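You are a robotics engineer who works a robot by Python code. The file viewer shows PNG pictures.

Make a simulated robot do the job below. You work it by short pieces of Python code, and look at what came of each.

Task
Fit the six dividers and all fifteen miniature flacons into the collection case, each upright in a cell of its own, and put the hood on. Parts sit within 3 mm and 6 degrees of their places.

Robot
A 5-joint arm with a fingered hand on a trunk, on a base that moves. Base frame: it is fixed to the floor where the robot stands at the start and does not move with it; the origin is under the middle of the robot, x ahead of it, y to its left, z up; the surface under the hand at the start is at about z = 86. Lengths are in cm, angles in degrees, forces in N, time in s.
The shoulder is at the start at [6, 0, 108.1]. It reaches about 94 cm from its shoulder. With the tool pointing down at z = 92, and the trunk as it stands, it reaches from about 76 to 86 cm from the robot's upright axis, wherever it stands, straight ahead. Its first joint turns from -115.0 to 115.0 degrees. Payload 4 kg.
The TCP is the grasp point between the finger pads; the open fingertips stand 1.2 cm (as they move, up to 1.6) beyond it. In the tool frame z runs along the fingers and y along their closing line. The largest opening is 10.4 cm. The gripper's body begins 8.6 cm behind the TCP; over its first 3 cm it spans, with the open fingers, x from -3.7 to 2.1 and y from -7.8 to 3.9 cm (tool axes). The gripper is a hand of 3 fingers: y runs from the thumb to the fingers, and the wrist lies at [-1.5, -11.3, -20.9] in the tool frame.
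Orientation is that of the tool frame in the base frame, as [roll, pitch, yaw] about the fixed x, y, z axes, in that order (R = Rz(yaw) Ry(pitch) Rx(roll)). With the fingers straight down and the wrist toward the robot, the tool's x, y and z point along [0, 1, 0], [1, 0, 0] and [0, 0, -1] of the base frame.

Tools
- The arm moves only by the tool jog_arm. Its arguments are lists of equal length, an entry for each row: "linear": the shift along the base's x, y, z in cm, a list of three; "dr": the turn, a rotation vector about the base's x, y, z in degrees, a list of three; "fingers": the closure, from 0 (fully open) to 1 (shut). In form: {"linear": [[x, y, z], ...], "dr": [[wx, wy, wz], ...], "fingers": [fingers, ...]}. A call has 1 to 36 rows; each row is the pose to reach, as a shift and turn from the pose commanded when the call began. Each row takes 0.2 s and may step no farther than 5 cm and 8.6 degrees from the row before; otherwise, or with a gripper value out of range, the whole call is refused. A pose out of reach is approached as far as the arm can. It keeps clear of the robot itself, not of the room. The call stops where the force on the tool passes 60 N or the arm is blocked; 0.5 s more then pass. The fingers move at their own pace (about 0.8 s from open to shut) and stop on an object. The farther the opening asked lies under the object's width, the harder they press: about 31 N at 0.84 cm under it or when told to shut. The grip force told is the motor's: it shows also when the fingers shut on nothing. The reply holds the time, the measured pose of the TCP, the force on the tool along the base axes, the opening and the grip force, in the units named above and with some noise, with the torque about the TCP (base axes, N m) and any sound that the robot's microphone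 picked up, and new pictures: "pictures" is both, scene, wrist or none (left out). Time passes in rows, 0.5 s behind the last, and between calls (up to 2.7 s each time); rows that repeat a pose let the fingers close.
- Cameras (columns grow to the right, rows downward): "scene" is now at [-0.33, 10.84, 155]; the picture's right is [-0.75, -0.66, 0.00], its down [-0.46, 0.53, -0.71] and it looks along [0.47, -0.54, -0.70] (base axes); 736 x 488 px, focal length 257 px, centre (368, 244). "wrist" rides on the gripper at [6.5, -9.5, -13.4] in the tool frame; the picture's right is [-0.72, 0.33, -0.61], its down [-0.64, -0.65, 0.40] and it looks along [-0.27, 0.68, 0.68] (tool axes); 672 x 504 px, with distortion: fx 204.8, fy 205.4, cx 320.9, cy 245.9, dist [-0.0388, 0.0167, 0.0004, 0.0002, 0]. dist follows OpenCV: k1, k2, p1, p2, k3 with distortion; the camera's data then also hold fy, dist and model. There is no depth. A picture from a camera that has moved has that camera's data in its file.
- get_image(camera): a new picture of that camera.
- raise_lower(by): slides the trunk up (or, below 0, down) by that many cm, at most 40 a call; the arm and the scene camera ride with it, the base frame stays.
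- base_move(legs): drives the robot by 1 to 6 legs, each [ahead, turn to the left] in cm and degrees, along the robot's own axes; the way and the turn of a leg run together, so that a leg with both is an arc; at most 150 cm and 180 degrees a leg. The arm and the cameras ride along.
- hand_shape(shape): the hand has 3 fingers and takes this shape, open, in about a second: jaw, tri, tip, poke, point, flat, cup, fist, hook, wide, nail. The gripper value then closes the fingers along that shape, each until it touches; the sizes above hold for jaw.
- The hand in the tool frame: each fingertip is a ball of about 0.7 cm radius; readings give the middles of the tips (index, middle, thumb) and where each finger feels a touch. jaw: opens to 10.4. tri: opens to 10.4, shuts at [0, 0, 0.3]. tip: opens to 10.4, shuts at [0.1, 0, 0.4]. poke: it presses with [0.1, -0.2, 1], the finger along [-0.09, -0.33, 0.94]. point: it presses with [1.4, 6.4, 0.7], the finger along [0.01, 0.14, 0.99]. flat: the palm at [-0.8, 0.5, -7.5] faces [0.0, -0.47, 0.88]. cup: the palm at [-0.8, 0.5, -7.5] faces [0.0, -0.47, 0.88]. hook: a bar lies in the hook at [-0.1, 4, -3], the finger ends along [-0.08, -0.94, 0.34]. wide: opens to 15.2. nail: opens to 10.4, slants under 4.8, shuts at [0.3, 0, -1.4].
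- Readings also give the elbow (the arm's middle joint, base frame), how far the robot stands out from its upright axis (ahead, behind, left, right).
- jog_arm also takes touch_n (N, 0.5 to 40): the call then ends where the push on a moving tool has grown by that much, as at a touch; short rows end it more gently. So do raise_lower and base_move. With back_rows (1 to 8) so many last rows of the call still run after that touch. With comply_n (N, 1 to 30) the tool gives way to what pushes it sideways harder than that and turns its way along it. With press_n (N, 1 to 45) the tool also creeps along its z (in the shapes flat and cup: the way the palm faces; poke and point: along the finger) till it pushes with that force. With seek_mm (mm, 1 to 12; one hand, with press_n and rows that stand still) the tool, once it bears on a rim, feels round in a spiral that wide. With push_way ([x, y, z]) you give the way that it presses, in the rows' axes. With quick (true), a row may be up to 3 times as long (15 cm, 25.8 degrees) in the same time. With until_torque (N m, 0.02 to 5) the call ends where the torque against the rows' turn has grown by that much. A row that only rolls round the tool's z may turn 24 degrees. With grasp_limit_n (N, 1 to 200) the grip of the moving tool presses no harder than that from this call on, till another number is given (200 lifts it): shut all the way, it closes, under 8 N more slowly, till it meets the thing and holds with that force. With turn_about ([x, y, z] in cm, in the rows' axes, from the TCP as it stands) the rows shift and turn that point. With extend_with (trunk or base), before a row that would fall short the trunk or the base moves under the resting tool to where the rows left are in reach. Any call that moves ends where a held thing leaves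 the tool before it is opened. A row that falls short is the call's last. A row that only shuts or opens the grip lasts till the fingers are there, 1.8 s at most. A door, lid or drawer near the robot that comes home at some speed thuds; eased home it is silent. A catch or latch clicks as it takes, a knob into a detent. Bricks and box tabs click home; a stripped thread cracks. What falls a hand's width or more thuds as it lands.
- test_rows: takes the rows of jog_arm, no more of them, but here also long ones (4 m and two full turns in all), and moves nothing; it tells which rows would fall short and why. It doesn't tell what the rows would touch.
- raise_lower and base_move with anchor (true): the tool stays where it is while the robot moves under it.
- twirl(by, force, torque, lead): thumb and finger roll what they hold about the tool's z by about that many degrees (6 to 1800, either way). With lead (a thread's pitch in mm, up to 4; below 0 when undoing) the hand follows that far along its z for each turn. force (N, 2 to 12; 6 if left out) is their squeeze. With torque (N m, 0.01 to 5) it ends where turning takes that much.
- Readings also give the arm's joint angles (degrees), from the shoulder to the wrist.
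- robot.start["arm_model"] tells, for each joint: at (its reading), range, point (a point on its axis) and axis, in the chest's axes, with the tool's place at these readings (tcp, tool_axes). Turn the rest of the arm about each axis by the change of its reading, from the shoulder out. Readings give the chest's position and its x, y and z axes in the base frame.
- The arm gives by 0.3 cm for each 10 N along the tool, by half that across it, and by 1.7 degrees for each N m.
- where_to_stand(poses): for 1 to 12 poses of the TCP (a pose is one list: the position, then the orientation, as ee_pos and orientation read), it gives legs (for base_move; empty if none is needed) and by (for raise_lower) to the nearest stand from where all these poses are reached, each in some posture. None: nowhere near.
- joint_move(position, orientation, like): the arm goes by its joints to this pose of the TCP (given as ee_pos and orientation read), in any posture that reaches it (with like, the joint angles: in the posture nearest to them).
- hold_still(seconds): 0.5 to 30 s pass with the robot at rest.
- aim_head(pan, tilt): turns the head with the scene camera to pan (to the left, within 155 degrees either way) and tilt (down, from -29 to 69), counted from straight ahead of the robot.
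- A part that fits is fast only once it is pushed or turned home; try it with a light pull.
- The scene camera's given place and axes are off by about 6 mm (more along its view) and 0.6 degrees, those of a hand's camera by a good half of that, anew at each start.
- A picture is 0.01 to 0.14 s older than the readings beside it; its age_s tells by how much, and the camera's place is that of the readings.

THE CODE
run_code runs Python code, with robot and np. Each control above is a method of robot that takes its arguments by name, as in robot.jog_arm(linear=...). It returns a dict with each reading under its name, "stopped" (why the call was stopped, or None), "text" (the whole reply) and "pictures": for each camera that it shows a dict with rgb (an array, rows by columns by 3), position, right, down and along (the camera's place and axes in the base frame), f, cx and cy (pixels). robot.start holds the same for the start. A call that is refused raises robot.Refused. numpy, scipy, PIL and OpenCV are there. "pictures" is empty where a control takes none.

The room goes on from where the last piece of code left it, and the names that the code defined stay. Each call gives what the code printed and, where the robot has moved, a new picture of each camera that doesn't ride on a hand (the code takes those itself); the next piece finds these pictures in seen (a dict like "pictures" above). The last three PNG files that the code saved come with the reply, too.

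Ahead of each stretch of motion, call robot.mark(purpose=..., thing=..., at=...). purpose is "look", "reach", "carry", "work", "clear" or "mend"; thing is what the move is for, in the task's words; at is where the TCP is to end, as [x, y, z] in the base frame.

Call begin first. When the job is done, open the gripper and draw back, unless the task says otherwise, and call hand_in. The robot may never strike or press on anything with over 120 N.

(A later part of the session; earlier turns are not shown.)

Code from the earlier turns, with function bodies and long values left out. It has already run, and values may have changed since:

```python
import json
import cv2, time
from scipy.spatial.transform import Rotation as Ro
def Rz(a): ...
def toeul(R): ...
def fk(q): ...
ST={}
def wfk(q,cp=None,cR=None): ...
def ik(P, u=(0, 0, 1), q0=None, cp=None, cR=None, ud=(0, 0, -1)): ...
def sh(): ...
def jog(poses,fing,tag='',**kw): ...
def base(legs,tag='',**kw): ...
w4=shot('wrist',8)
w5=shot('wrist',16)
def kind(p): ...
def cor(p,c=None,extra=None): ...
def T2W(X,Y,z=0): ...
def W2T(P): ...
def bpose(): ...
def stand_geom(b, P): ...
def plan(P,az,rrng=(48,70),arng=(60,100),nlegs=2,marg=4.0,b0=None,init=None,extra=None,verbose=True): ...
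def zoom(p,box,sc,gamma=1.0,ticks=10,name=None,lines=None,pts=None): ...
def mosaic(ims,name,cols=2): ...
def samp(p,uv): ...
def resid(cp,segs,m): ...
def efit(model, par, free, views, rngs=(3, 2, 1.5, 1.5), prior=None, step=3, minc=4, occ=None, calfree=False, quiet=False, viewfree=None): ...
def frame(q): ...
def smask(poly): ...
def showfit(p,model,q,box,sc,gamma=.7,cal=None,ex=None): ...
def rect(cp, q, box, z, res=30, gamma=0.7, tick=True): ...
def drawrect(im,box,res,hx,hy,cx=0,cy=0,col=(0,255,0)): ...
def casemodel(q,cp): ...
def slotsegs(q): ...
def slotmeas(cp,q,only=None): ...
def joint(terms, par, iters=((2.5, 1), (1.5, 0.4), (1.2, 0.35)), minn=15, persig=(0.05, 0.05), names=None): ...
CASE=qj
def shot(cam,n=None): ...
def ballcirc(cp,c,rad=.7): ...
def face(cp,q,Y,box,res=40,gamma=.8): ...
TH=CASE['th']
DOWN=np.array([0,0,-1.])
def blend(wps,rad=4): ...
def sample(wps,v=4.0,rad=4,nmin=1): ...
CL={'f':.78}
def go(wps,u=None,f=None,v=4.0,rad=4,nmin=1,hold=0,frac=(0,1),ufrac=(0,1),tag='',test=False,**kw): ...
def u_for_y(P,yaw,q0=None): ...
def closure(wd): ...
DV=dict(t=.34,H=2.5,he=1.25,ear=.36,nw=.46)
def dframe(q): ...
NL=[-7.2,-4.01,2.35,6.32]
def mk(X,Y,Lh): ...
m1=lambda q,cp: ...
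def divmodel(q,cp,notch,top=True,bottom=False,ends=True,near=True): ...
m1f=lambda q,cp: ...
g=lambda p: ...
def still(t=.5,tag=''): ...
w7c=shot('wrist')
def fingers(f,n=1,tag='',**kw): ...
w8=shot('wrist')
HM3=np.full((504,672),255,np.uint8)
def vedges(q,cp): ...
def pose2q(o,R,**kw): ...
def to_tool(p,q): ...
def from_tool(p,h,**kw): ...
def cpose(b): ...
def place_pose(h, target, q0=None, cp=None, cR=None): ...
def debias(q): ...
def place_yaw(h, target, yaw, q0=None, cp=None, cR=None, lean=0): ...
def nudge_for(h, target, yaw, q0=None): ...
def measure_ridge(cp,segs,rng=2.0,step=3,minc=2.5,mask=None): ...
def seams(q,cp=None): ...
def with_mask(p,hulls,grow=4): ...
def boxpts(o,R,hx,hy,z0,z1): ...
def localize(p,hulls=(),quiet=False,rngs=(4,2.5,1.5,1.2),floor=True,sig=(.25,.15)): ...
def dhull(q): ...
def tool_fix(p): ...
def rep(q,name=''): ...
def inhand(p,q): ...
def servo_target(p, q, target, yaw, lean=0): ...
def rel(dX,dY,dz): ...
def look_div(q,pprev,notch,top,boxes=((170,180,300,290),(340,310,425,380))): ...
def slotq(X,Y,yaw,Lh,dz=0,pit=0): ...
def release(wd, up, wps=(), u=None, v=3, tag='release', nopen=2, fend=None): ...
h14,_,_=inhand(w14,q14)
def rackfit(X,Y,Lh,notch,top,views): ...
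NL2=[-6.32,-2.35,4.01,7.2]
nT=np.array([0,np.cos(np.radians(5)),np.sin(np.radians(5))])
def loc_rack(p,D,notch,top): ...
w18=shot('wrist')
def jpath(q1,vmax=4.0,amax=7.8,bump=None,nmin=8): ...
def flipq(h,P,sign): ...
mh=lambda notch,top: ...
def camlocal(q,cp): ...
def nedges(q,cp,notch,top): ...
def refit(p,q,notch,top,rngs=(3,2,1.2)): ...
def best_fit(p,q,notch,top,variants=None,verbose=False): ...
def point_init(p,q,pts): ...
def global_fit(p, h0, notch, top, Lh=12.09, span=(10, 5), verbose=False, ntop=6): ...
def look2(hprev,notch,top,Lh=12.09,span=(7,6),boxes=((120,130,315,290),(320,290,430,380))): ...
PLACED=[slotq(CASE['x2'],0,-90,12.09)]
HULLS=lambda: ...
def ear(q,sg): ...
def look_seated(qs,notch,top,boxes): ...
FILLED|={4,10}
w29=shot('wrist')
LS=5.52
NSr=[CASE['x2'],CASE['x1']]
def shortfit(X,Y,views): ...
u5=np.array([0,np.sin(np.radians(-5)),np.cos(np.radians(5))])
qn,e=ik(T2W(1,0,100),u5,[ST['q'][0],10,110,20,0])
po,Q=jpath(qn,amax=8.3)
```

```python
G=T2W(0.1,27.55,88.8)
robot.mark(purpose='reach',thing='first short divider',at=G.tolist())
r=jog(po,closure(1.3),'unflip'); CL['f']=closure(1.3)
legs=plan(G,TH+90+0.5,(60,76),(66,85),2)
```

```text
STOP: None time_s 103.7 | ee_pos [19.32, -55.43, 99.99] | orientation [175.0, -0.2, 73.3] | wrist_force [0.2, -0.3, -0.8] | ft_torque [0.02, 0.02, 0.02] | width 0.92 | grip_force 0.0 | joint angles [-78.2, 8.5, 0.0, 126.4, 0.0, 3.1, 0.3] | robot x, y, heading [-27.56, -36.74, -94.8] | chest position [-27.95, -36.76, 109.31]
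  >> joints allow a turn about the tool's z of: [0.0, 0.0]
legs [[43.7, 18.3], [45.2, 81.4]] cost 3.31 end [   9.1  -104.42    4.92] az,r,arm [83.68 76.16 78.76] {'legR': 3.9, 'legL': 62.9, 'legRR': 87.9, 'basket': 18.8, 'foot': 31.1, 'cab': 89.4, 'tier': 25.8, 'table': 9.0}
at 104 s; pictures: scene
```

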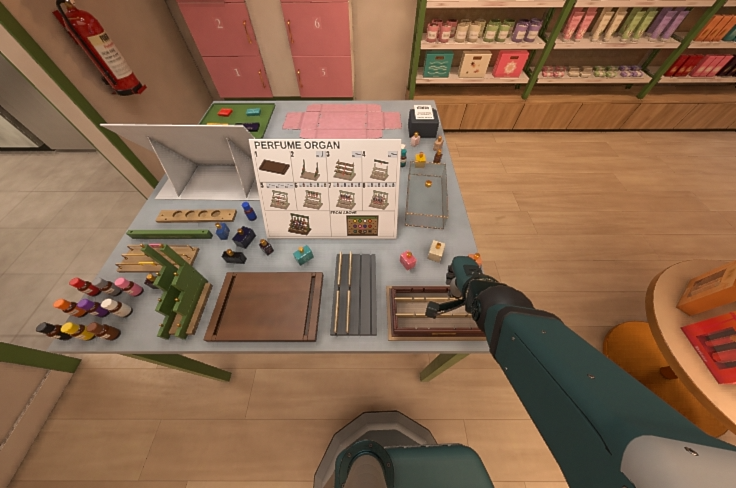

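```python
print(ST['r']['fingertips'])
legs=plan(G,TH+90+0.5,(60,74),(60,80),2,marg=3.5)
r=base(legs,'to rack c'); print(bpose(),stand_geom(bpose(),G))
q,e=ik(G,nT,[-70,60,40,45,0],ud=Rz(TH)@[0,1,0]); print(q,e)
P=T2W(.4,4,89); q2,e=ik(P,nT,[-70,20,110,5,0],ud=Rz(TH)@[0,1,0]); print(q2,e)
```

```text
[[0.63, 1.22, 0.48], [-1.11, 1.27, 0.38], [0.0, -1.41, 0.26]]
legs [[56.4, 26.2], [35.8, 92.1]] cost 3.65 end [   9.8  -104.3    23.58] az,r,arm [83.68 74.13 60.1 ] {'legR': 3.4, 'legL': 63.9, 'legRR': 87.0, 'basket': 19.0, 'foot': 29.3, 'cab': 90.7, 'tier': 23.2, 'table': 8.3}
STOP: None time_s 111.3 | ee_pos [3.54, -52.18, 100.01] | orientation [175.0, 0.1, -168.8] | wrist_force [0.2, 0.6, -0.2] | ft_torque [0.04, -0.01, -0.02] | width 0.92 | grip_force 0.0 | joint angles [-78.2, 8.5, 0.0, 126.3, 0.0, 3.2, -0.1] | robot x, y, heading [9.27, -103.29, 22.7] | chest position [8.98, -102.95, 109.26]
  >> cut short: leg 2
[   8.98 -102.95   22.89] (np.float64(82.95396038806858), np.float64(72.9342729096458), np.float64(60.06082810504486))
[-60.08  52.49  74.4   11.1   -0.3 ] 0.0010428976415804254
[-59.67  23.55 129.77 -15.33  -0.85] 0.001042897641595179
at 111 s; pictures: scene
```

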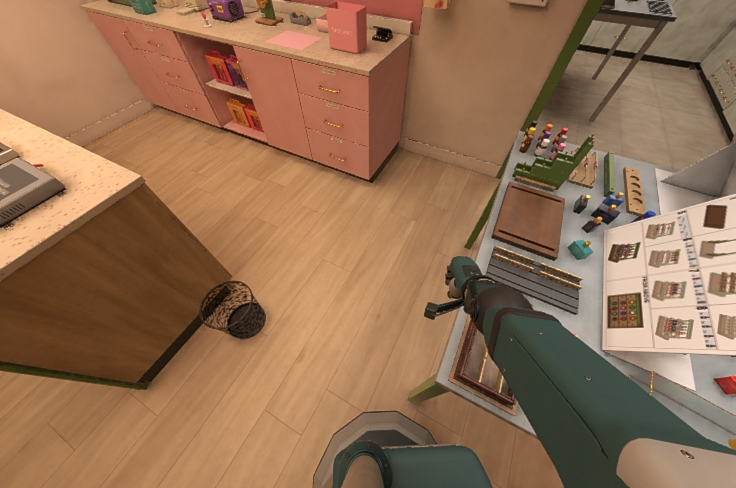

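```python
def over_short(key,X,Y,notch,f,via):
    G=T2W(X,Y,88.8)
    q,e=ik(G,nT,[ST['q'][0],55,70,15,0],ud=Rz(TH)@[0,1,0]); u=wfk(q)[1].T@DOWN; print(q,e)
    r=go(via+[T2W(X,Y-2,93.5),G+[0,0,2.3]],u,f,hold=2,ufrac=(0,.85),frac=(0,.3),tag='over '+key); print(r['fingertips'])
    p=shot('wrist')
    D=dict(mk(SHX[key],Y,5.5),z=89.1); mm=lambda q,cp:divmodel(q,cp,notch,False)
    qq=efit(mm,D,['x','y'],[p],rngs=(3,2,1.2),step=2); T=W2T([qq['x'],qq['y'],qq['z']]); print('divider',T,'tcp',W2T(ST['p']))
    c=cor(p); zoom(c,(200,190,400,370),4.5,.8,20,'a.png',lines=mm(qq,c)); return p,qq,T
SHX=dict(a=-.4,c=-.4,b=12.4,d=12.4)
w30,qc,Tc=over_short('c',.15,27.6,NSr,closure(1.65),[])
```

```text
[-60.04  52.57  74.24  11.18  -0.35] 0.001042897641596008
STOP: None time_s 114.6 | ee_pos [22.43, -28.03, 91.1] | orientation [174.9, 0.3, 173.2] | wrist_force [0.4, 0.8, -0.7] | ft_torque [0.01, 0.0, 0.01] | width 1.22 | grip_force 0.0 | joint angles [-59.9, 50.3, 0.0, 74.3, 0.0, 13.4, -0.5] | robot x, y, heading [9.27, -103.29, 22.7] | chest position [8.99, -102.94, 109.26]
  >> mean force: [0.23, 0.24, -0.05]
  >> joints allow a turn about the tool's z of: [0.0, 0.0]
   err [ 0.42 -0.01  0.  ] [ 0.09 -0.08  0.01]
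[[0.6, 1.38, 0.39], [-1.12, 1.49, 0.45], [-0.04, -1.63, 0.28]]
x=21.23(0.05) y=-28.17(0.01)
  n,med [(64, 0.06)]
divider [-0.6  27.36 89.1 ] tcp [ 0.57 27.64 91.1 ]
at 115 s; pictures: scene, a.png
```

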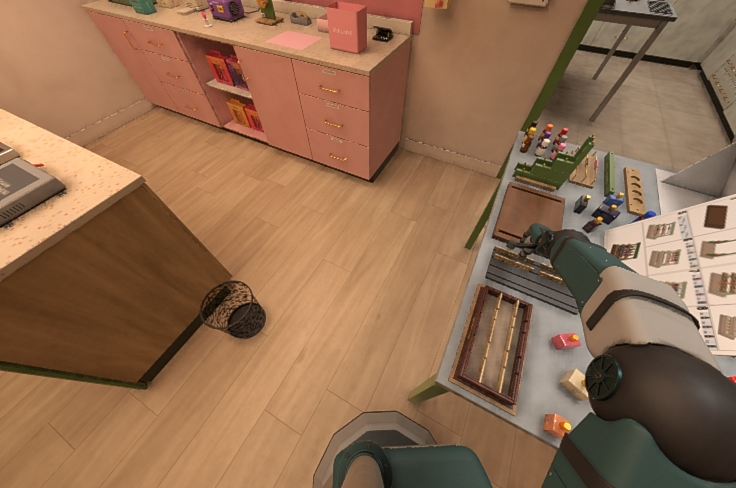

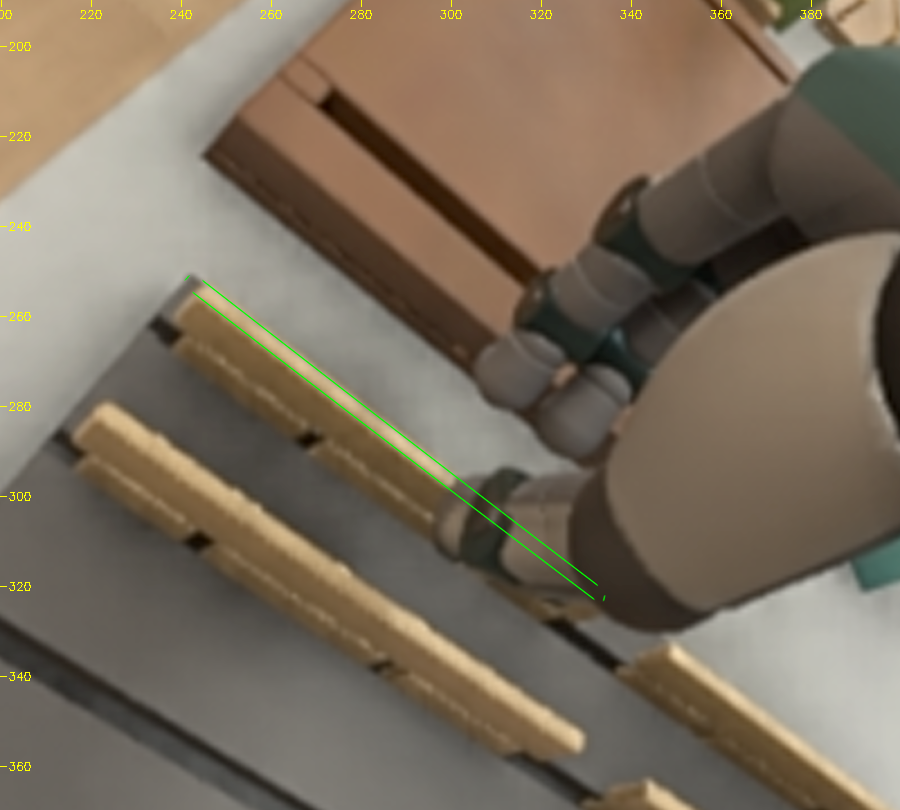

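```python
import re
def cmd_pos():
    acc=[]; tips=np.array(ST['r']['fingertips'])@ST['R'].T
    for d in (-.033,0,.033):
        t=robot.test_rows(linear=[[d,d,d]],dr=[[0,0,0]],fingers=[CL['f']])['text']
        m=re.search(r'base frame\): (\[\[.*\]\])',t); acc.append(np.array(json.loads(m.group(1)))-tips-d)
    return np.mean(acc,(0,1))
def sync():
    pc=cmd_pos(); u=ST['R'].T@DOWN
    # commanded orientation: measured one, turned about the shoulder axis with the position
    a,b=ST['p']-sh(),pc-sh(); da=np.degrees(np.arctan2(b[1],b[0])-np.arctan2(a[1],a[0]))
    ST['pc']=pc; ST['Rc']=Rz(da)@ST['R']; return pc
def rows_from_poses(poses,fing):
    sync(); p0,R0=ST['pc'],ST['Rc']; n=len(poses)
    if np.isscalar(fing): fing=[fing]*n
    return dict(linear=[(p-p0).round(3).tolist() for p,R in poses],dr=[np.degrees(Ro.from_matrix(R@R0.T).as_rotvec()).round(3).tolist() for p,R in poses],fingers=[float(f) for f in fing])
print('meas-cmd',Rz(-TH)@(ST['p']-cmd_pos()))
G=T2W(-.1,27.47,88.8)
r=go([G+[0,0,1.3],G],v=1.0,rad=.5,touch_n=5,tag='down c'); print('meas-cmd',Rz(-TH)@(ST['p']-cmd_pos()))
if r['stopped'] is None or ST['p'][2]<89.1:
    r=fingers(1.0,2,grasp_limit_n=8,tag='grip c'); print(r['fingertips'])
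    w31=shot('wrist'); w31['mask']=HM3
    zoom(w31,(220,200,400,360),5,.8,20,'a.png');
```

```text
meas-cmd [ 0.28  0.03 -0.05]
STOP: None time_s 116.0 | ee_pos [21.79, -28.1, 88.79] | orientation [175.0, 0.0, 173.2] | wrist_force [-0.4, 0.2, 0.0] | ft_torque [0.0, 0.01, -0.02] | width 1.22 | grip_force 0.1 | joint angles [-60.2, 52.4, 0.0, 74.7, 0.0, 10.9, -0.2] | robot x, y, heading [9.27, -103.29, 22.7] | chest position [8.98, -102.93, 109.26]
  >> joints allow a turn about the tool's z of: [0.0, 0.0]
   err [ 0.04  0.02 -0.01] [-0.07  0.31 -0.27]
meas-cmd [0.04 0.01 0.01]
STOP: None time_s 117.1 | ee_pos [21.79, -28.12, 88.81] | orientation [175.0, 0.0, 173.2] | wrist_force [0.4, 0.5, -0.3] | ft_torque [0.03, 0.01, 0.07] | width 0.05 | grip_force 7.8 | joint angles [-60.2, 52.4, 0.0, 74.7, 0.0, 10.9, -0.2] | robot x, y, heading [9.27, -103.29, 22.7] | chest position [8.98, -102.94, 109.26]
  >> mean force: [-0.09, 0.14, 0.14]
  >> touch: [[0.63, 0.29, 0.4], [-1.2, 0.35, 0.34], [-0.05, -0.1, 0.25]]
  >> joints allow a turn about the tool's z of: [0.0, 0.0]
[[0.59, 0.65, 0.37], [-1.11, 0.81, 0.38], [0.08, -0.68, 0.3]]
at 117 s; pictures: scene, a.png
```

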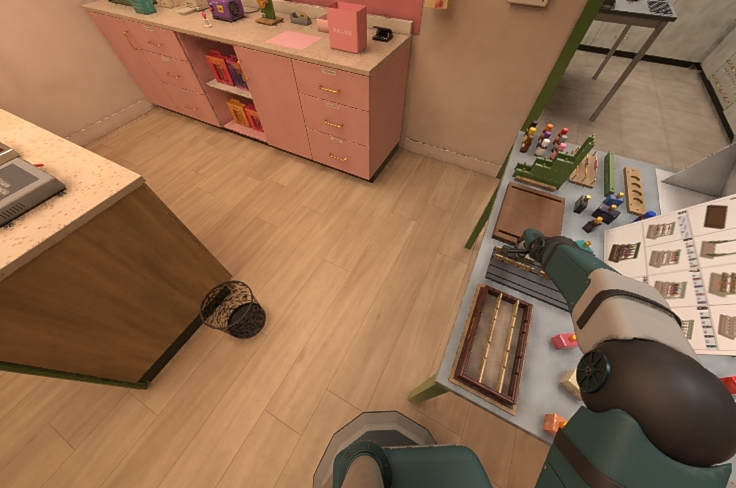

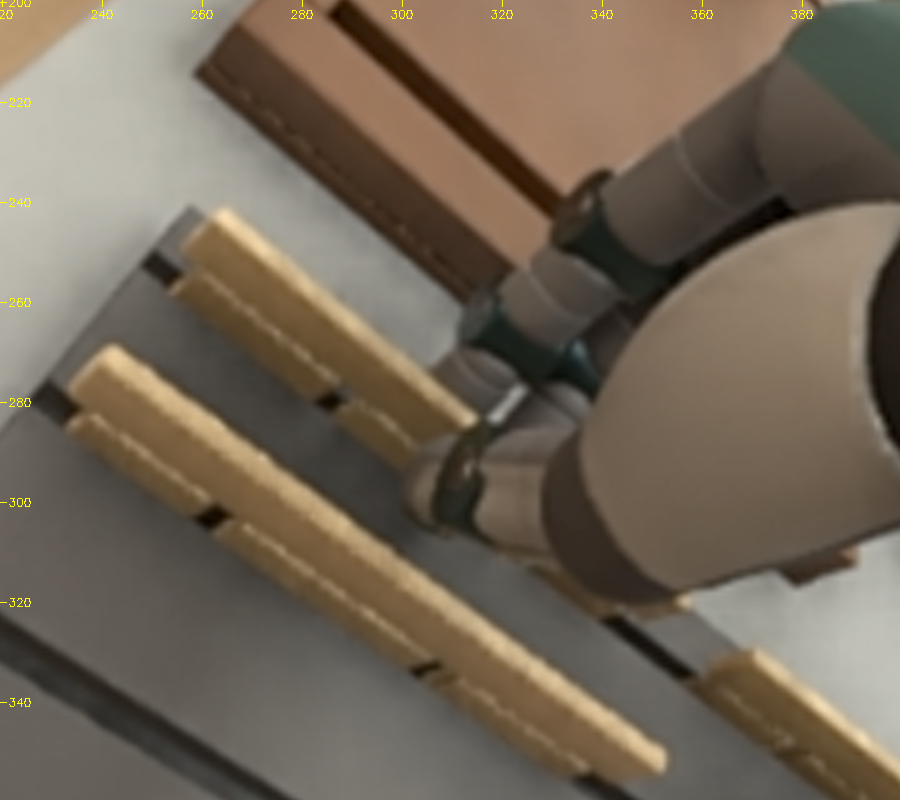

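```python
mmr=lambda q,cp:divmodel(q,cp,NSr,False)+nedges(q,cp,NSr,False)[:0]
qg=efit(mmr,dict(mk(-.25,27.45,5.5),z=89.1),['x','y'],[w31],rngs=(2,1.5,1.2),step=2); hg=to_tool(w31,qg); print(hg[0],toeul(hg[1]))
tg=T2W(0,CASE['y2'],CASE['zt'])
P,R,q,o,e=place_yaw(hg,tg+[0,0,3.3],TH); print(W2T(P),q,o['pit'])
robot.mark(purpose='carry',thing='first short divider',at=(P-[0,0,3.3]).tolist())
T=W2T(ST['p'])
r=go([T2W(T[0],T[1],94.5),P+[0,0,1.7],P],R.T@DOWN,v=3,rad=2.2,hold=2,ufrac=(.2,.8),tag='above y2'); print(r['fingertips'])
SB=((235,215,330,315),(300,290,375,350))
w32,q32,h32=look2(hg,NSr,False,5.5,span=(6,5),boxes=SB)
```

```text
x=21.58(0.04) y=-28.03(0.02)
  n,med [(44, 0.12)]
[ 0.22  0.09 -0.28] [ 175.      0.   -179.99]
[ 0.23  3.94 92.59] [-59.85  17.94 129.64  -9.6   -0.62] -0.42135247234024636
STOP: None time_s 120.2 | ee_pos [19.22, -51.5, 92.58] | orientation [175.0, 0.3, 173.2] | wrist_force [-0.6, -0.2, -0.5] | ft_torque [0.03, 0.03, 0.01] | width 0.02 | grip_force 8.1 | joint angles [-60.0, 18.1, 0.0, 129.5, 0.0, -9.6, -0.6] | robot x, y, heading [9.27, -103.29, 22.7] | chest position [8.98, -102.95, 109.26]
  >> mean force: [-0.23, 0.02, 0.04]
  >> touch: [[0.54, 0.25, 0.34], [-1.1, 0.18, 0.4], [-0.04, -0.23, 0.29]]
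  >> joints allow a turn about the tool's z of: [0.0, 0.0]
   err [-0.06  0.02 -0.01] [ 0.01  0.12 -0.  ]
[[0.48, 0.7, 0.38], [-1.11, 0.81, 0.38], [0.08, -0.68, 0.3]]
in hand [ 0.26  0.14 -0.37] [ 173.83    2.27 -176.99] score 34
loc: shift(case axes) [-0.18  0.02 -0.04] rot [-0.04 -0.09 -0.21] [(142, 0.15), (88, 0.11), (4, 0.14)]
 centre [-0.22  3.98 92.99] yaw -2.88 pit -1.72 lean -0.82 ears [-5.48  4.22 91.59] [ 5.11  3.69 91.9 ] feet [-5.2   4.19 90.34] [ 4.9   3.68 90.65]
at 120 s; pictures: scene, a.png
```

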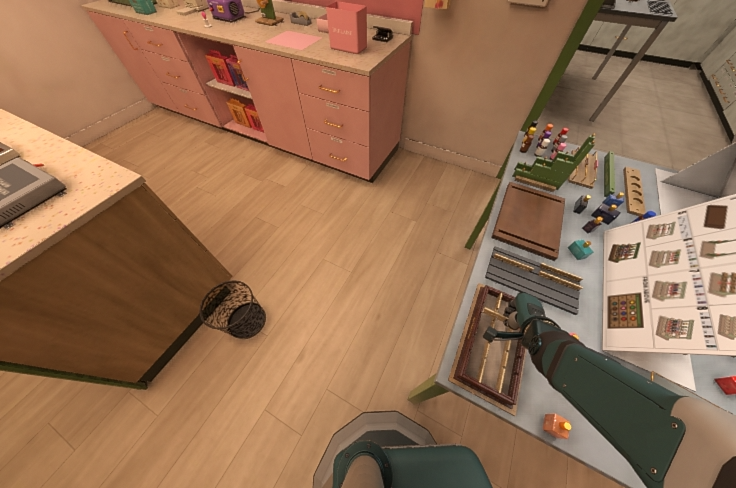

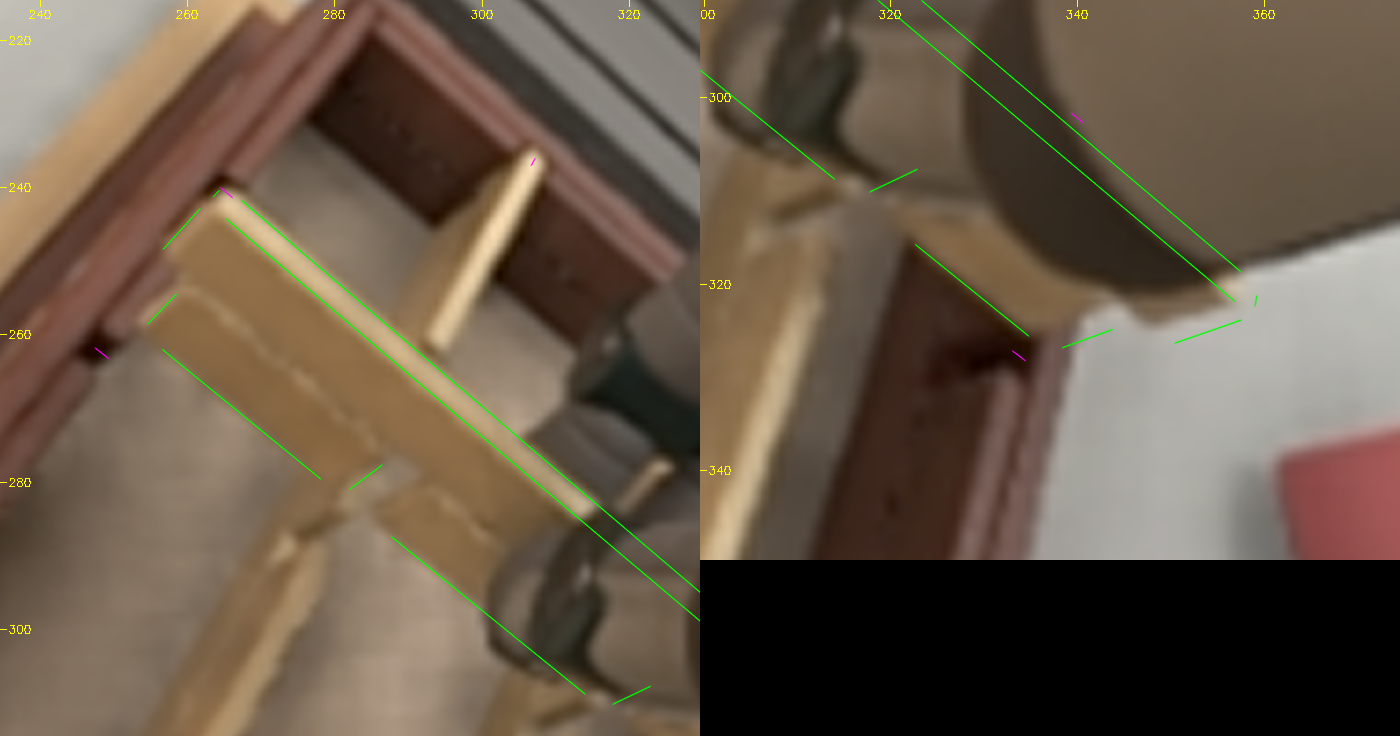

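```python
HM3=np.full((504,672),255,np.uint8)
cv2.fillPoly(HM3,[np.array([(303,274),(310,258),(330,233),(378,197),(420,200),(560,243),(672,218),(672,504),(545,504),(490,400),(420,320),(412,301),(400,305),(375,313),(354,320),(347,322),(340,321),(332,318),(328,313),(319,311),(311,309),(303,306),(299,300),(300,291),(306,286),(311,285)])],0)
w32['mask']=HM3
DV['ear']=.44
def rel_look(p,hprev,notch,top,Lh,span=(6,5),boxes=SB):
    q,h=global_fit(p,hprev,notch,top,Lh,span,verbose=True); rep(q)
    c=cor(p); Ls=[s+((255,0,255),) for s in slotsegs(CASE)]+mh(notch,top)(q,c)
    mosaic([zoom(c,b,700/(b[2]-b[0]),.8,20,lines=Ls) for b in boxes],'a.png'); return q,h
q32,h32=rel_look(w32,hg,NSr,False,5.5)
```

```text
[(45.4, -6.51, 2.4, 93.1), (45.2, -6.68, 2.19, 93.08), (45.1, -6.77, 2.07, 93.07), (45.0, -6.82, 2.04, 93.05), (44.9, -6.9, 1.95, 93.04), (44.5, -7.27, 1.39, 93.0)]
in hand [ 0.27 -0.04 -0.57] [175.39  -2.82 179.75] score 45
 centre [-0.23  3.85 93.1 ] yaw 0.30 pit 2.40 lean 0.36 ears [-5.58  3.83 92.08] [ 5.01  3.89 91.63] feet [-5.39  3.84 90.82] [ 4.72  3.9  90.4 ]
at 120 s; pictures: a.png
```

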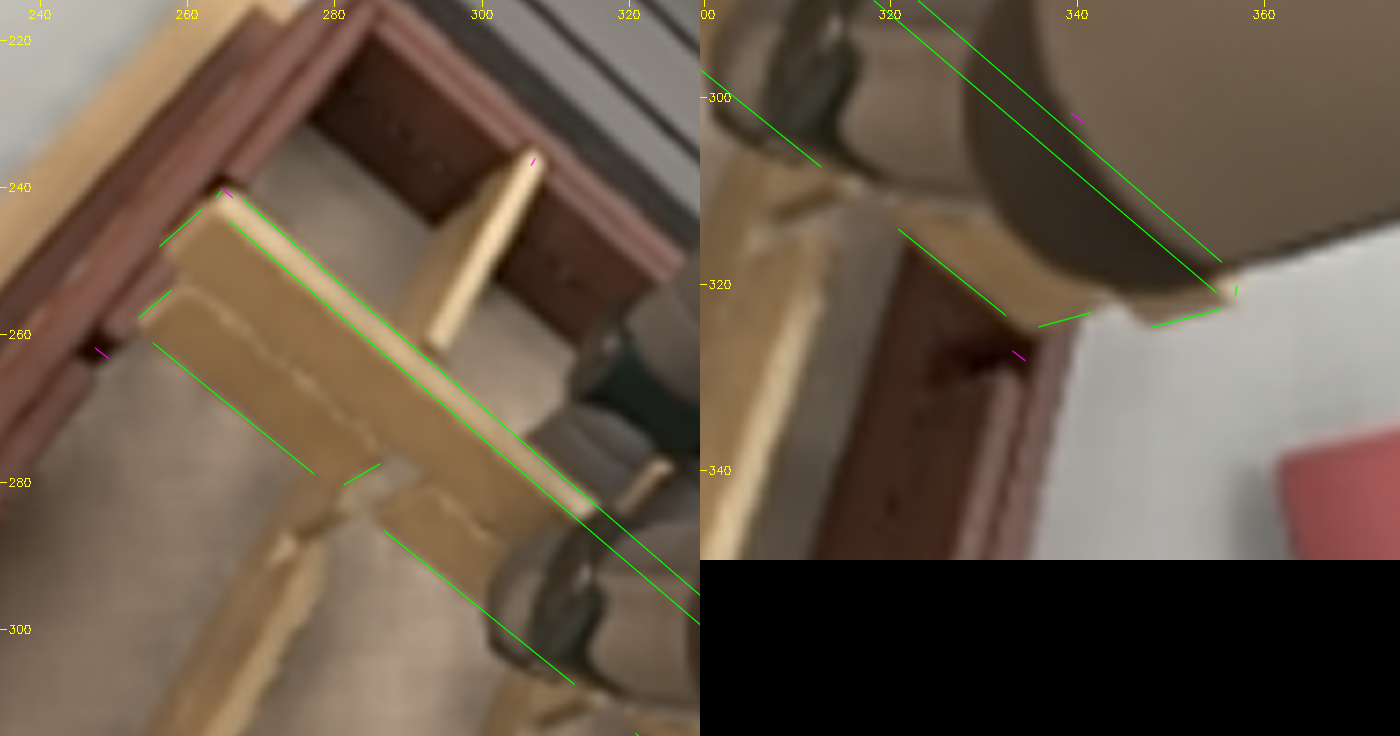

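```python
r=go([rel(.3,.16,-.45),rel(.3,.16,-1.85)],v=.5,rad=.25,hold=2,touch_n=3,tag='feet in c')
w33,q33,h33=look2(h32,NSr,False,5.52,span=(4,4),boxes=SB)
```

```text
STOP: stopped in row 5: the force on the tool changed by as much as was asked; the commanded pose now lies on the row's line, as far along as the tool got time_s 121.7 | ee_pos [19.61, -51.3, 91.64] | orientation [175.0, 0.6, 173.2] | wrist_force [-0.1, -1.2, -0.1] | ft_torque [-0.03, -0.02, 0.0] | width 0.02 | grip_force 8.6 | joint angles [-59.6, 19.7, 0.0, 129.1, 0.0, -10.7, -0.9] | robot x, y, heading [9.27, -103.29, 22.7] | chest position [8.98, -102.94, 109.26]
  >> touch: [[0.65, 0.15, 0.38], [-1.03, 0.19, 0.28], [-0.1, -0.15, 0.43]]
  >> joints allow a turn about the tool's z of: [0.0, 0.0]
  >> stopped in row 5: the force on the tool changed by as much as was asked; the commanded pose now lies on the row's line, as far along as the tool got
   err [0.07 0.08 0.91] [-0.04 -0.3   0.42]
in hand [ 0.23  0.05 -0.62] [173.31  -0.02 178.28] score 44
loc: shift(case axes) [-0.2  -0.07 -0.11] rot [-0.   -0.1  -0.21] [(149, 0.14), (90, 0.1), (3, 0.1)]
 centre [ 0.15  4.09 92.18] yaw 1.58 pit -0.74 lean -1.67 ears [-5.15  3.91 90.86] [ 5.48  4.2  91.  ] feet [-4.9   3.88 89.61] [ 5.26  4.16 89.74]
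at 122 s; pictures: scene, a.png
```

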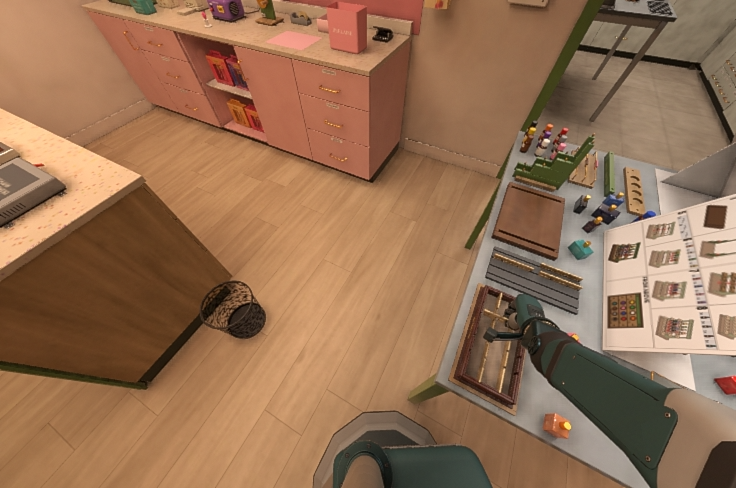

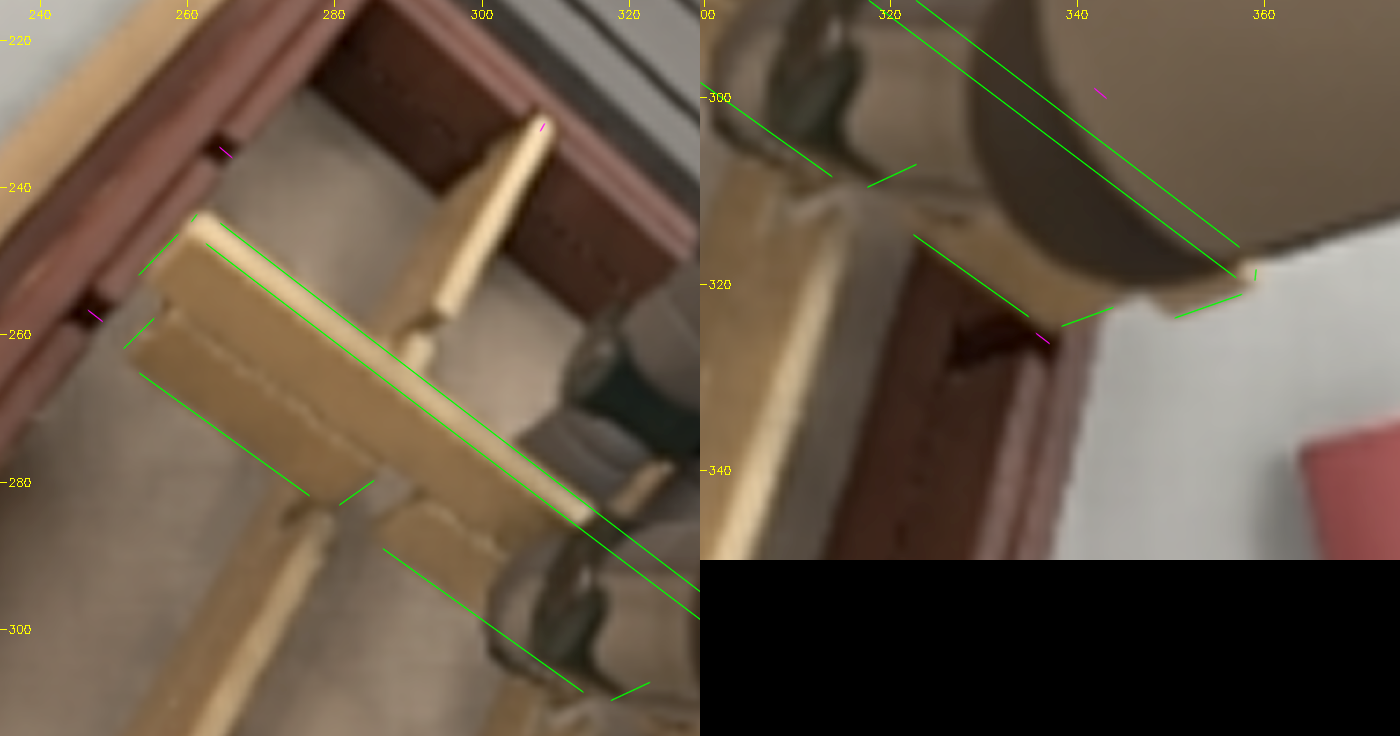

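```python
r=go([rel(-.2,-.1,0.0),rel(-.2,-.1,-1.05)],v=.3,rad=.1,hold=2,touch_n=3.5,tag='feet in c2')
w34,q34,h34=look2(h33,NSr,False,5.52,span=(4,4),boxes=SB)
```

```text
STOP: None time_s 123.5 | ee_pos [19.45, -51.39, 90.72] | orientation [175.0, 0.5, 173.2] | wrist_force [0.5, -0.4, 0.1] | ft_torque [-0.01, -0.04, -0.01] | width 0.02 | grip_force 8.0 | joint angles [-59.7, 21.1, 0.0, 129.4, 0.0, -12.4, -0.8] | robot x, y, heading [9.27, -103.29, 22.7] | chest position [8.98, -102.95, 109.26]
  >> mean force: [0.26, -0.34, 0.19]
  >> touch: [[0.55, 0.27, 0.4], [-1.1, 0.18, 0.29], [0.05, -0.08, 0.38]]
  >> joints allow a turn about the tool's z of: [0.0, 0.0]
   err [ 0.05 -0.01  0.13] [ 0.01  0.1  -0.11]
in hand [ 0.1   0.08 -0.31] [172.4    2.03 179.81] score 46
loc: shift(case axes) [-0.24  0.01 -0.03] rot [ 0.   -0.07 -0.04] [(144, 0.16), (86, 0.14), (4, 0.07)]
 centre [ 0.06  4.12 91.05] yaw 0.27 pit -2.22 lean -2.41 ears [-5.21  4.05 89.6 ] [ 5.42  4.09 90.01] feet [-4.92  3.99 88.36] [ 5.23  4.04 88.75]
at 124 s; pictures: scene, a.png
```

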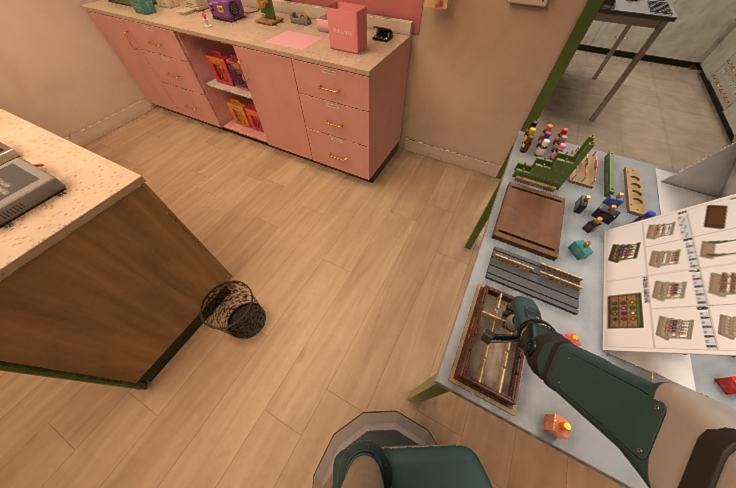

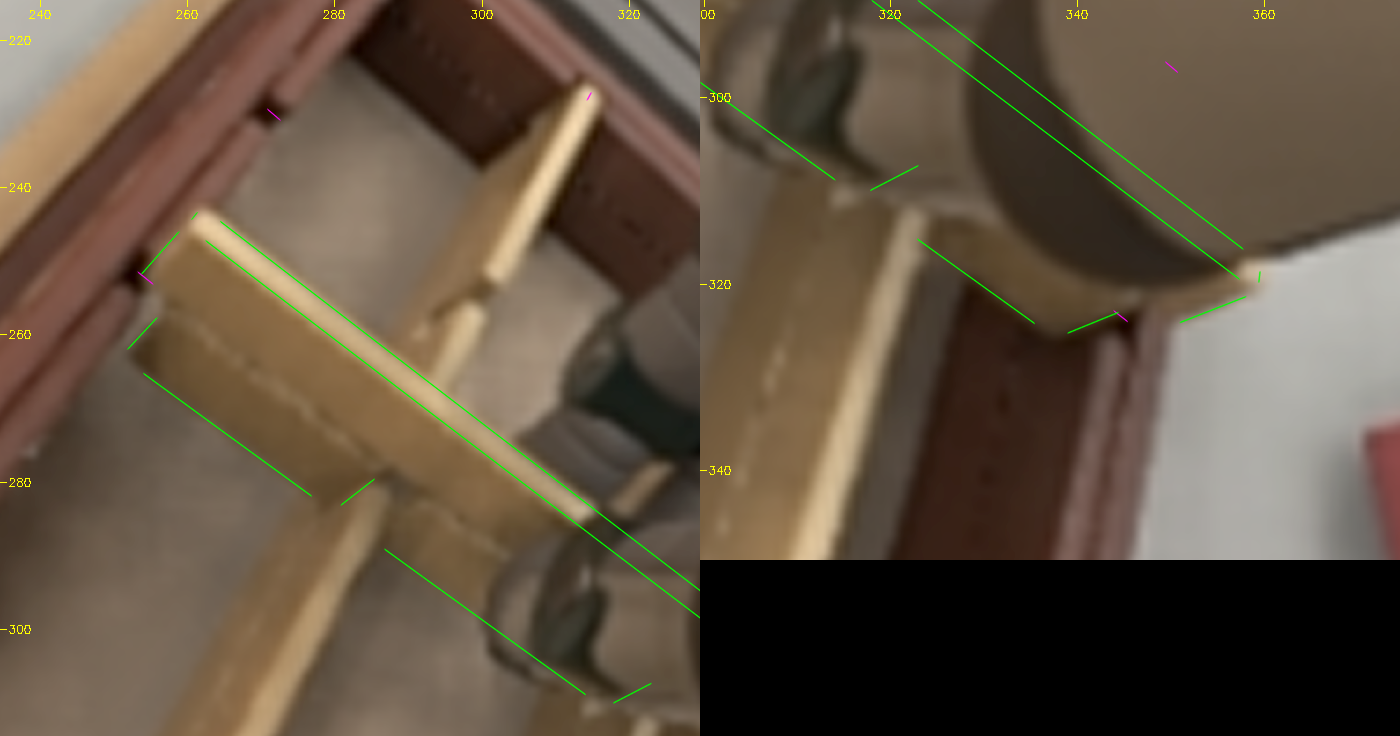

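```python
robot.mark(purpose='work',thing='first short divider',at=rel(0,0,-1.5).tolist())
r=go([rel(-.07,-.04,-.15),rel(-.07,-.04,-1.75)],v=.3,rad=.1,hold=2,touch_n=6,tag='home c')
w35,q35,h35=look2(h34,NSr,False,5.52,span=(4,4),boxes=SB)
```

```text
STOP: stopped in row 7: the force on the tool changed by as much as was asked; the commanded pose now lies on the row's line, as far along as the tool got time_s 125.4 | ee_pos [19.5, -51.5, 89.82] | orientation [175.0, 0.5, 173.2] | wrist_force [0.0, 0.0, -1.3] | ft_torque [0.02, -0.03, 0.0] | width 0.02 | grip_force 7.5 | joint angles [-59.8, 22.2, 0.0, 129.7, 0.0, -13.8, -0.7] | robot x, y, heading [9.27, -103.29, 22.7] | chest position [8.98, -102.95, 109.25]
  >> touch: [[0.58, 0.16, 0.49], [-1.19, 0.13, 0.35], [-0.09, -0.03, 0.25]]
  >> joints allow a turn about the tool's z of: [0.0, 0.0]
  >> stopped in row 7: the force on the tool changed by as much as was asked; the commanded pose now lies on the row's line, as far along as the tool got
   err [ 0.12 -0.08  0.85] [-0. -0. -0.]
in hand [ 0.4  -0.07 -1.04] [175.28  -0.02 176.9 ] score 31
loc: shift(case axes) [-0.15  0.02 -0.13] rot [-0.11 -0.14 -0.14] [(123, 0.16), (85, 0.09), (4, 0.14)]
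 centre [-0.14  3.9  90.62] yaw 1.65 pit -2.87 lean -0.59 ears [-5.39  3.74 89.11] [ 5.23  4.04 89.64] feet [-5.09  3.73 87.87] [ 5.05  4.02 88.38]
at 125 s; pictures: scene, a.png
```

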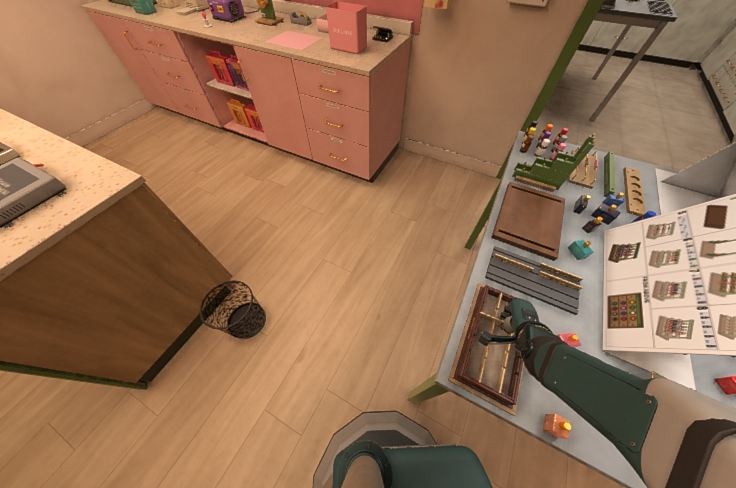

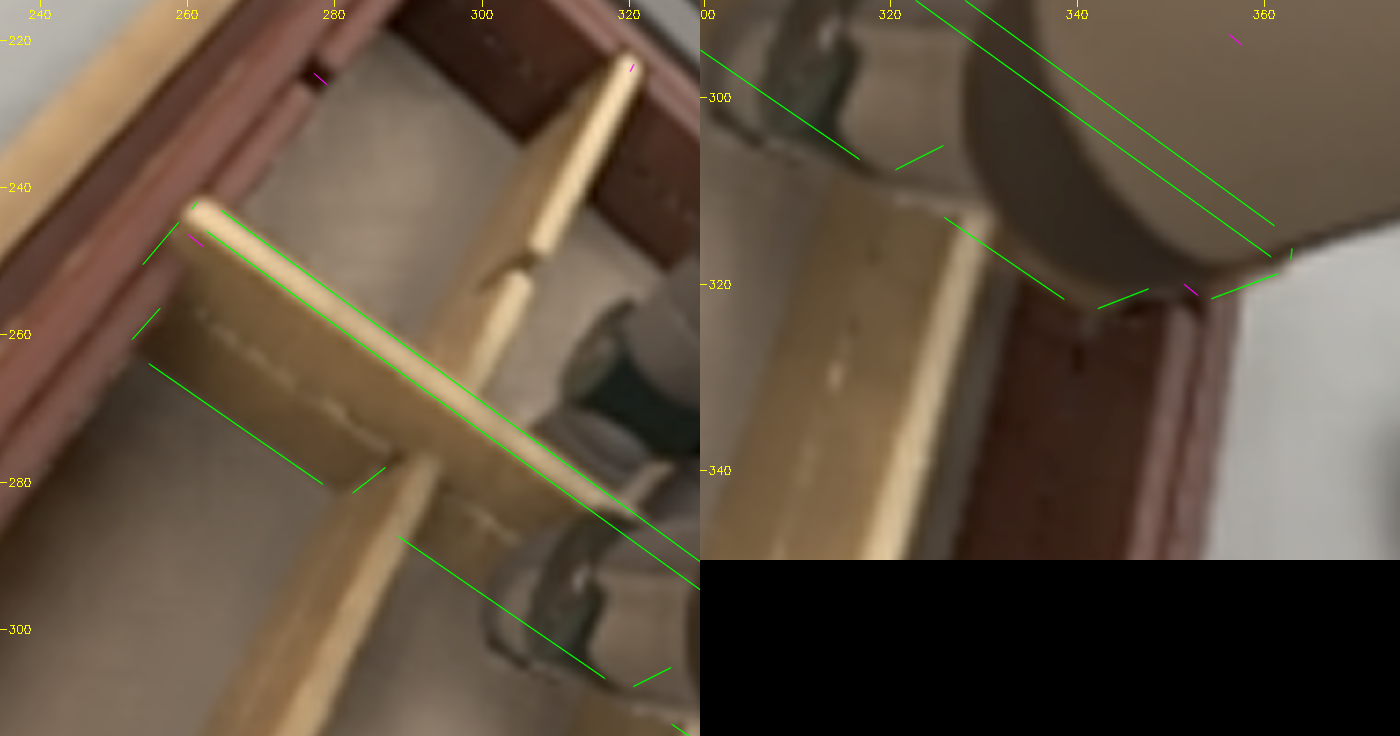

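```python
def ends2q(YL,zL,YR,zR,X0,lean,Lh=5.52,flip=False):
    a=T2W(X0-Lh,YL,zL); b=T2W(X0+Lh,YR,zR); d=(b-a)*(-1 if flip else 1); d/=np.linalg.norm(d)
    return dict(x=(a+b)[0]/2,y=(a+b)[1]/2,z=(a+b)[2]/2,yaw=np.degrees(np.arctan2(d[1],d[0])),pit=-np.degrees(np.arcsin(d[2])),lean=lean,Lh=Lh,H=2.5,ear=.44)
def endfit(p,par,free,notch,flip=False,rngs=(3,2,1.2)):
    ref=ends2q(**par,flip=flip)
    mod=lambda q,cp:mh(notch,False)(dict(ends2q(**{k:q[k] for k in ('YL','zL','YR','zR','X0','lean')},flip=flip),_ref=ref),cp)
    o=efit(mod,par,free,[p],rngs=rngs,step=1.5,prior=dict(lean=5)); return o,ends2q(**o,flip=flip)
for zR in (90.8,91.0):
    o,qq=endfit(w35,dict(YL=4.01,zL=90.,YR=4.1,zR=zR,X0=0,lean=0),['zL','YR','X0','lean'],NSr); rep(qq)
c=cor(w35); zoom(c,(245,225,375,340),9,.7,20,'a.png',lines=mh(NSr,False)(qq,c));
```

```text
zL=90.03(0.02) YR=4.13(0.06) X0=-0.13(0.03) lean=-1.41(0.62)
  n,med [(109, 0.08)]
 centre [-0.13  4.07 90.42] yaw 0.64 pit -3.97 lean -1.41 ears [-5.35  3.98 88.8 ] [ 5.26  4.1  89.54] feet [-5.03  3.96 87.57] [ 5.11  4.07 88.28]
zL=90.01(0.02) YR=4.01(0.05) X0=-0.21(0.03) lean=-1.29(0.60)
  n,med [(110, 0.07)]
 centre [-0.21  4.01 90.51] yaw -0.00 pit -5.11 lean -1.29 ears [-5.39  3.98 88.79] [ 5.2   3.98 89.74] feet [-5.04  3.95 87.56] [ 5.08  3.95 88.47]
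at 125 s; pictures: a.png
```

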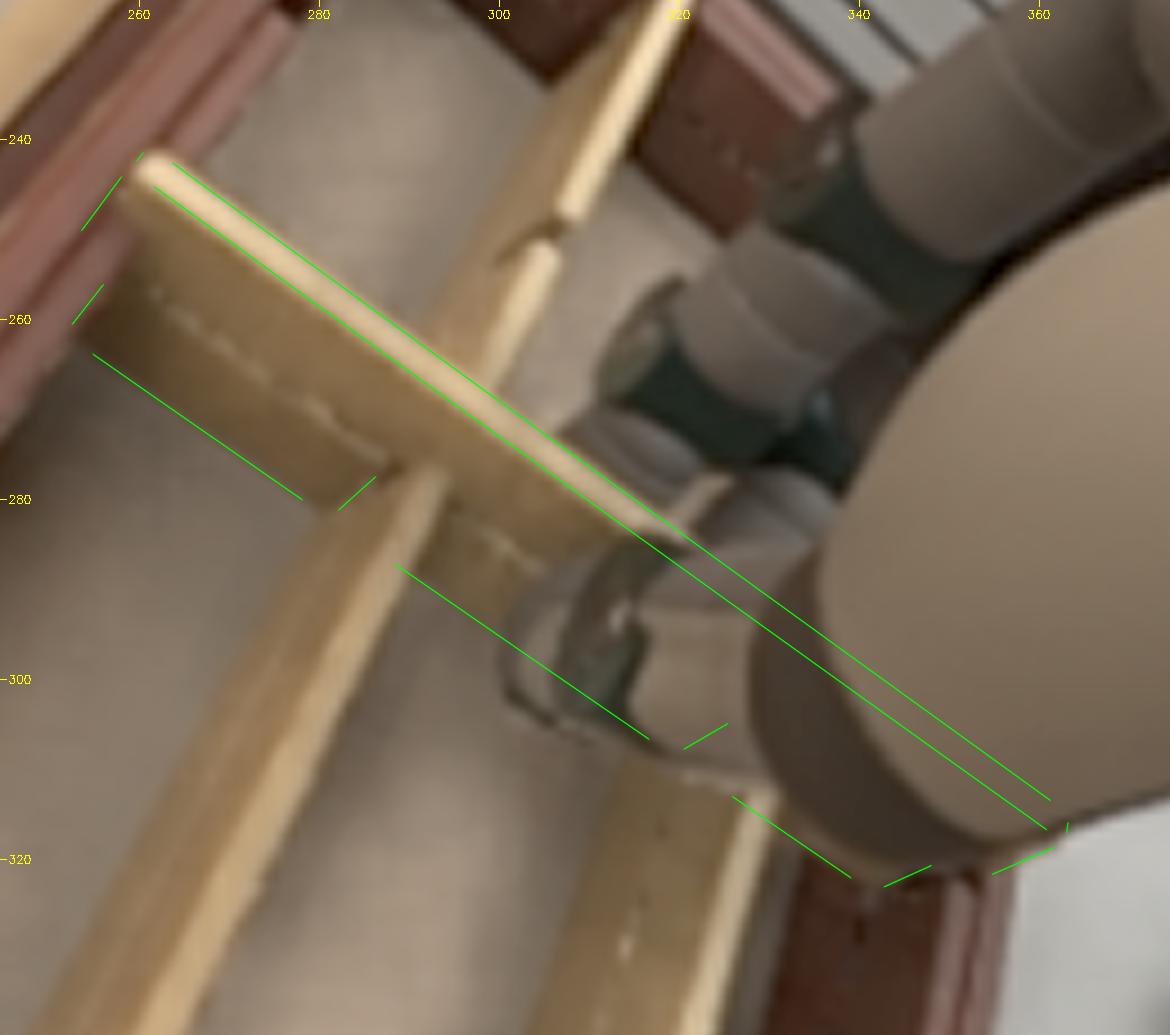

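```python
r=go([rel(0,-.1,0),rel(0,-.1,-1.05)],v=.25,rad=.05,hold=2,touch_n=7,tag='home c2')
w36=shot('wrist'); w36['mask']=HM3; localize(w36,[dhull(qq)]+HULLS())
o,qq=endfit(w36,dict(YL=4.01,zL=89.6,YR=4.01,zR=89.8,X0=0,lean=0),['zL','zR','X0','lean'],NSr,rngs=(5,3,2,1.2)); rep(qq)
c=cor(w36); zoom(c,(245,215,375,340),7,.7,20,'a.png',lines=mh(NSr,False)(qq,c));
```

```text
STOP: None time_s 127.2 | ee_pos [19.51, -51.58, 89.05] | orientation [174.7, 0.3, 172.9] | wrist_force [-0.4, 1.0, 5.8] | ft_torque [-0.01, -0.04, -0.03] | width 0.02 | grip_force 8.2 | joint angles [-59.7, 23.4, 0.0, 130.1, 0.0, -15.7, -0.4] | robot x, y, heading [9.27, -103.29, 22.7] | chest position [8.98, -102.97, 109.27]
  >> mean force: [-0.91, 1.64, 6.21]
  >> touch: [[0.5, 0.29, 0.39], [-1.1, 0.32, 0.33], [-0.08, -0.15, 0.37]]
  >> joints allow a turn about the tool's z of: [0.0, 0.0]
   err [0.02 0.02 0.28] [ 0.32  0.16 -0.14]
loc: shift(case axes) [-0.24  0.15 -0.06] rot [-0.04 -0.15 -0.01] [(133, 0.15), (84, 0.11), (4, 0.23)]
zL=89.35(0.04) zR=90.41(0.12) X0=-0.08(0.04) lean=5.95(0.64)
  n,med [(72, 0.07)]
 centre [-0.08  4.01 89.88] yaw 0.00 pit -5.46 lean 5.95 ears [-5.26  4.14 88.14] [ 5.33  4.14 89.15] feet [-4.9   4.27 86.92] [ 5.21  4.27 87.89]
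at 127 s; pictures: scene, a.png
```

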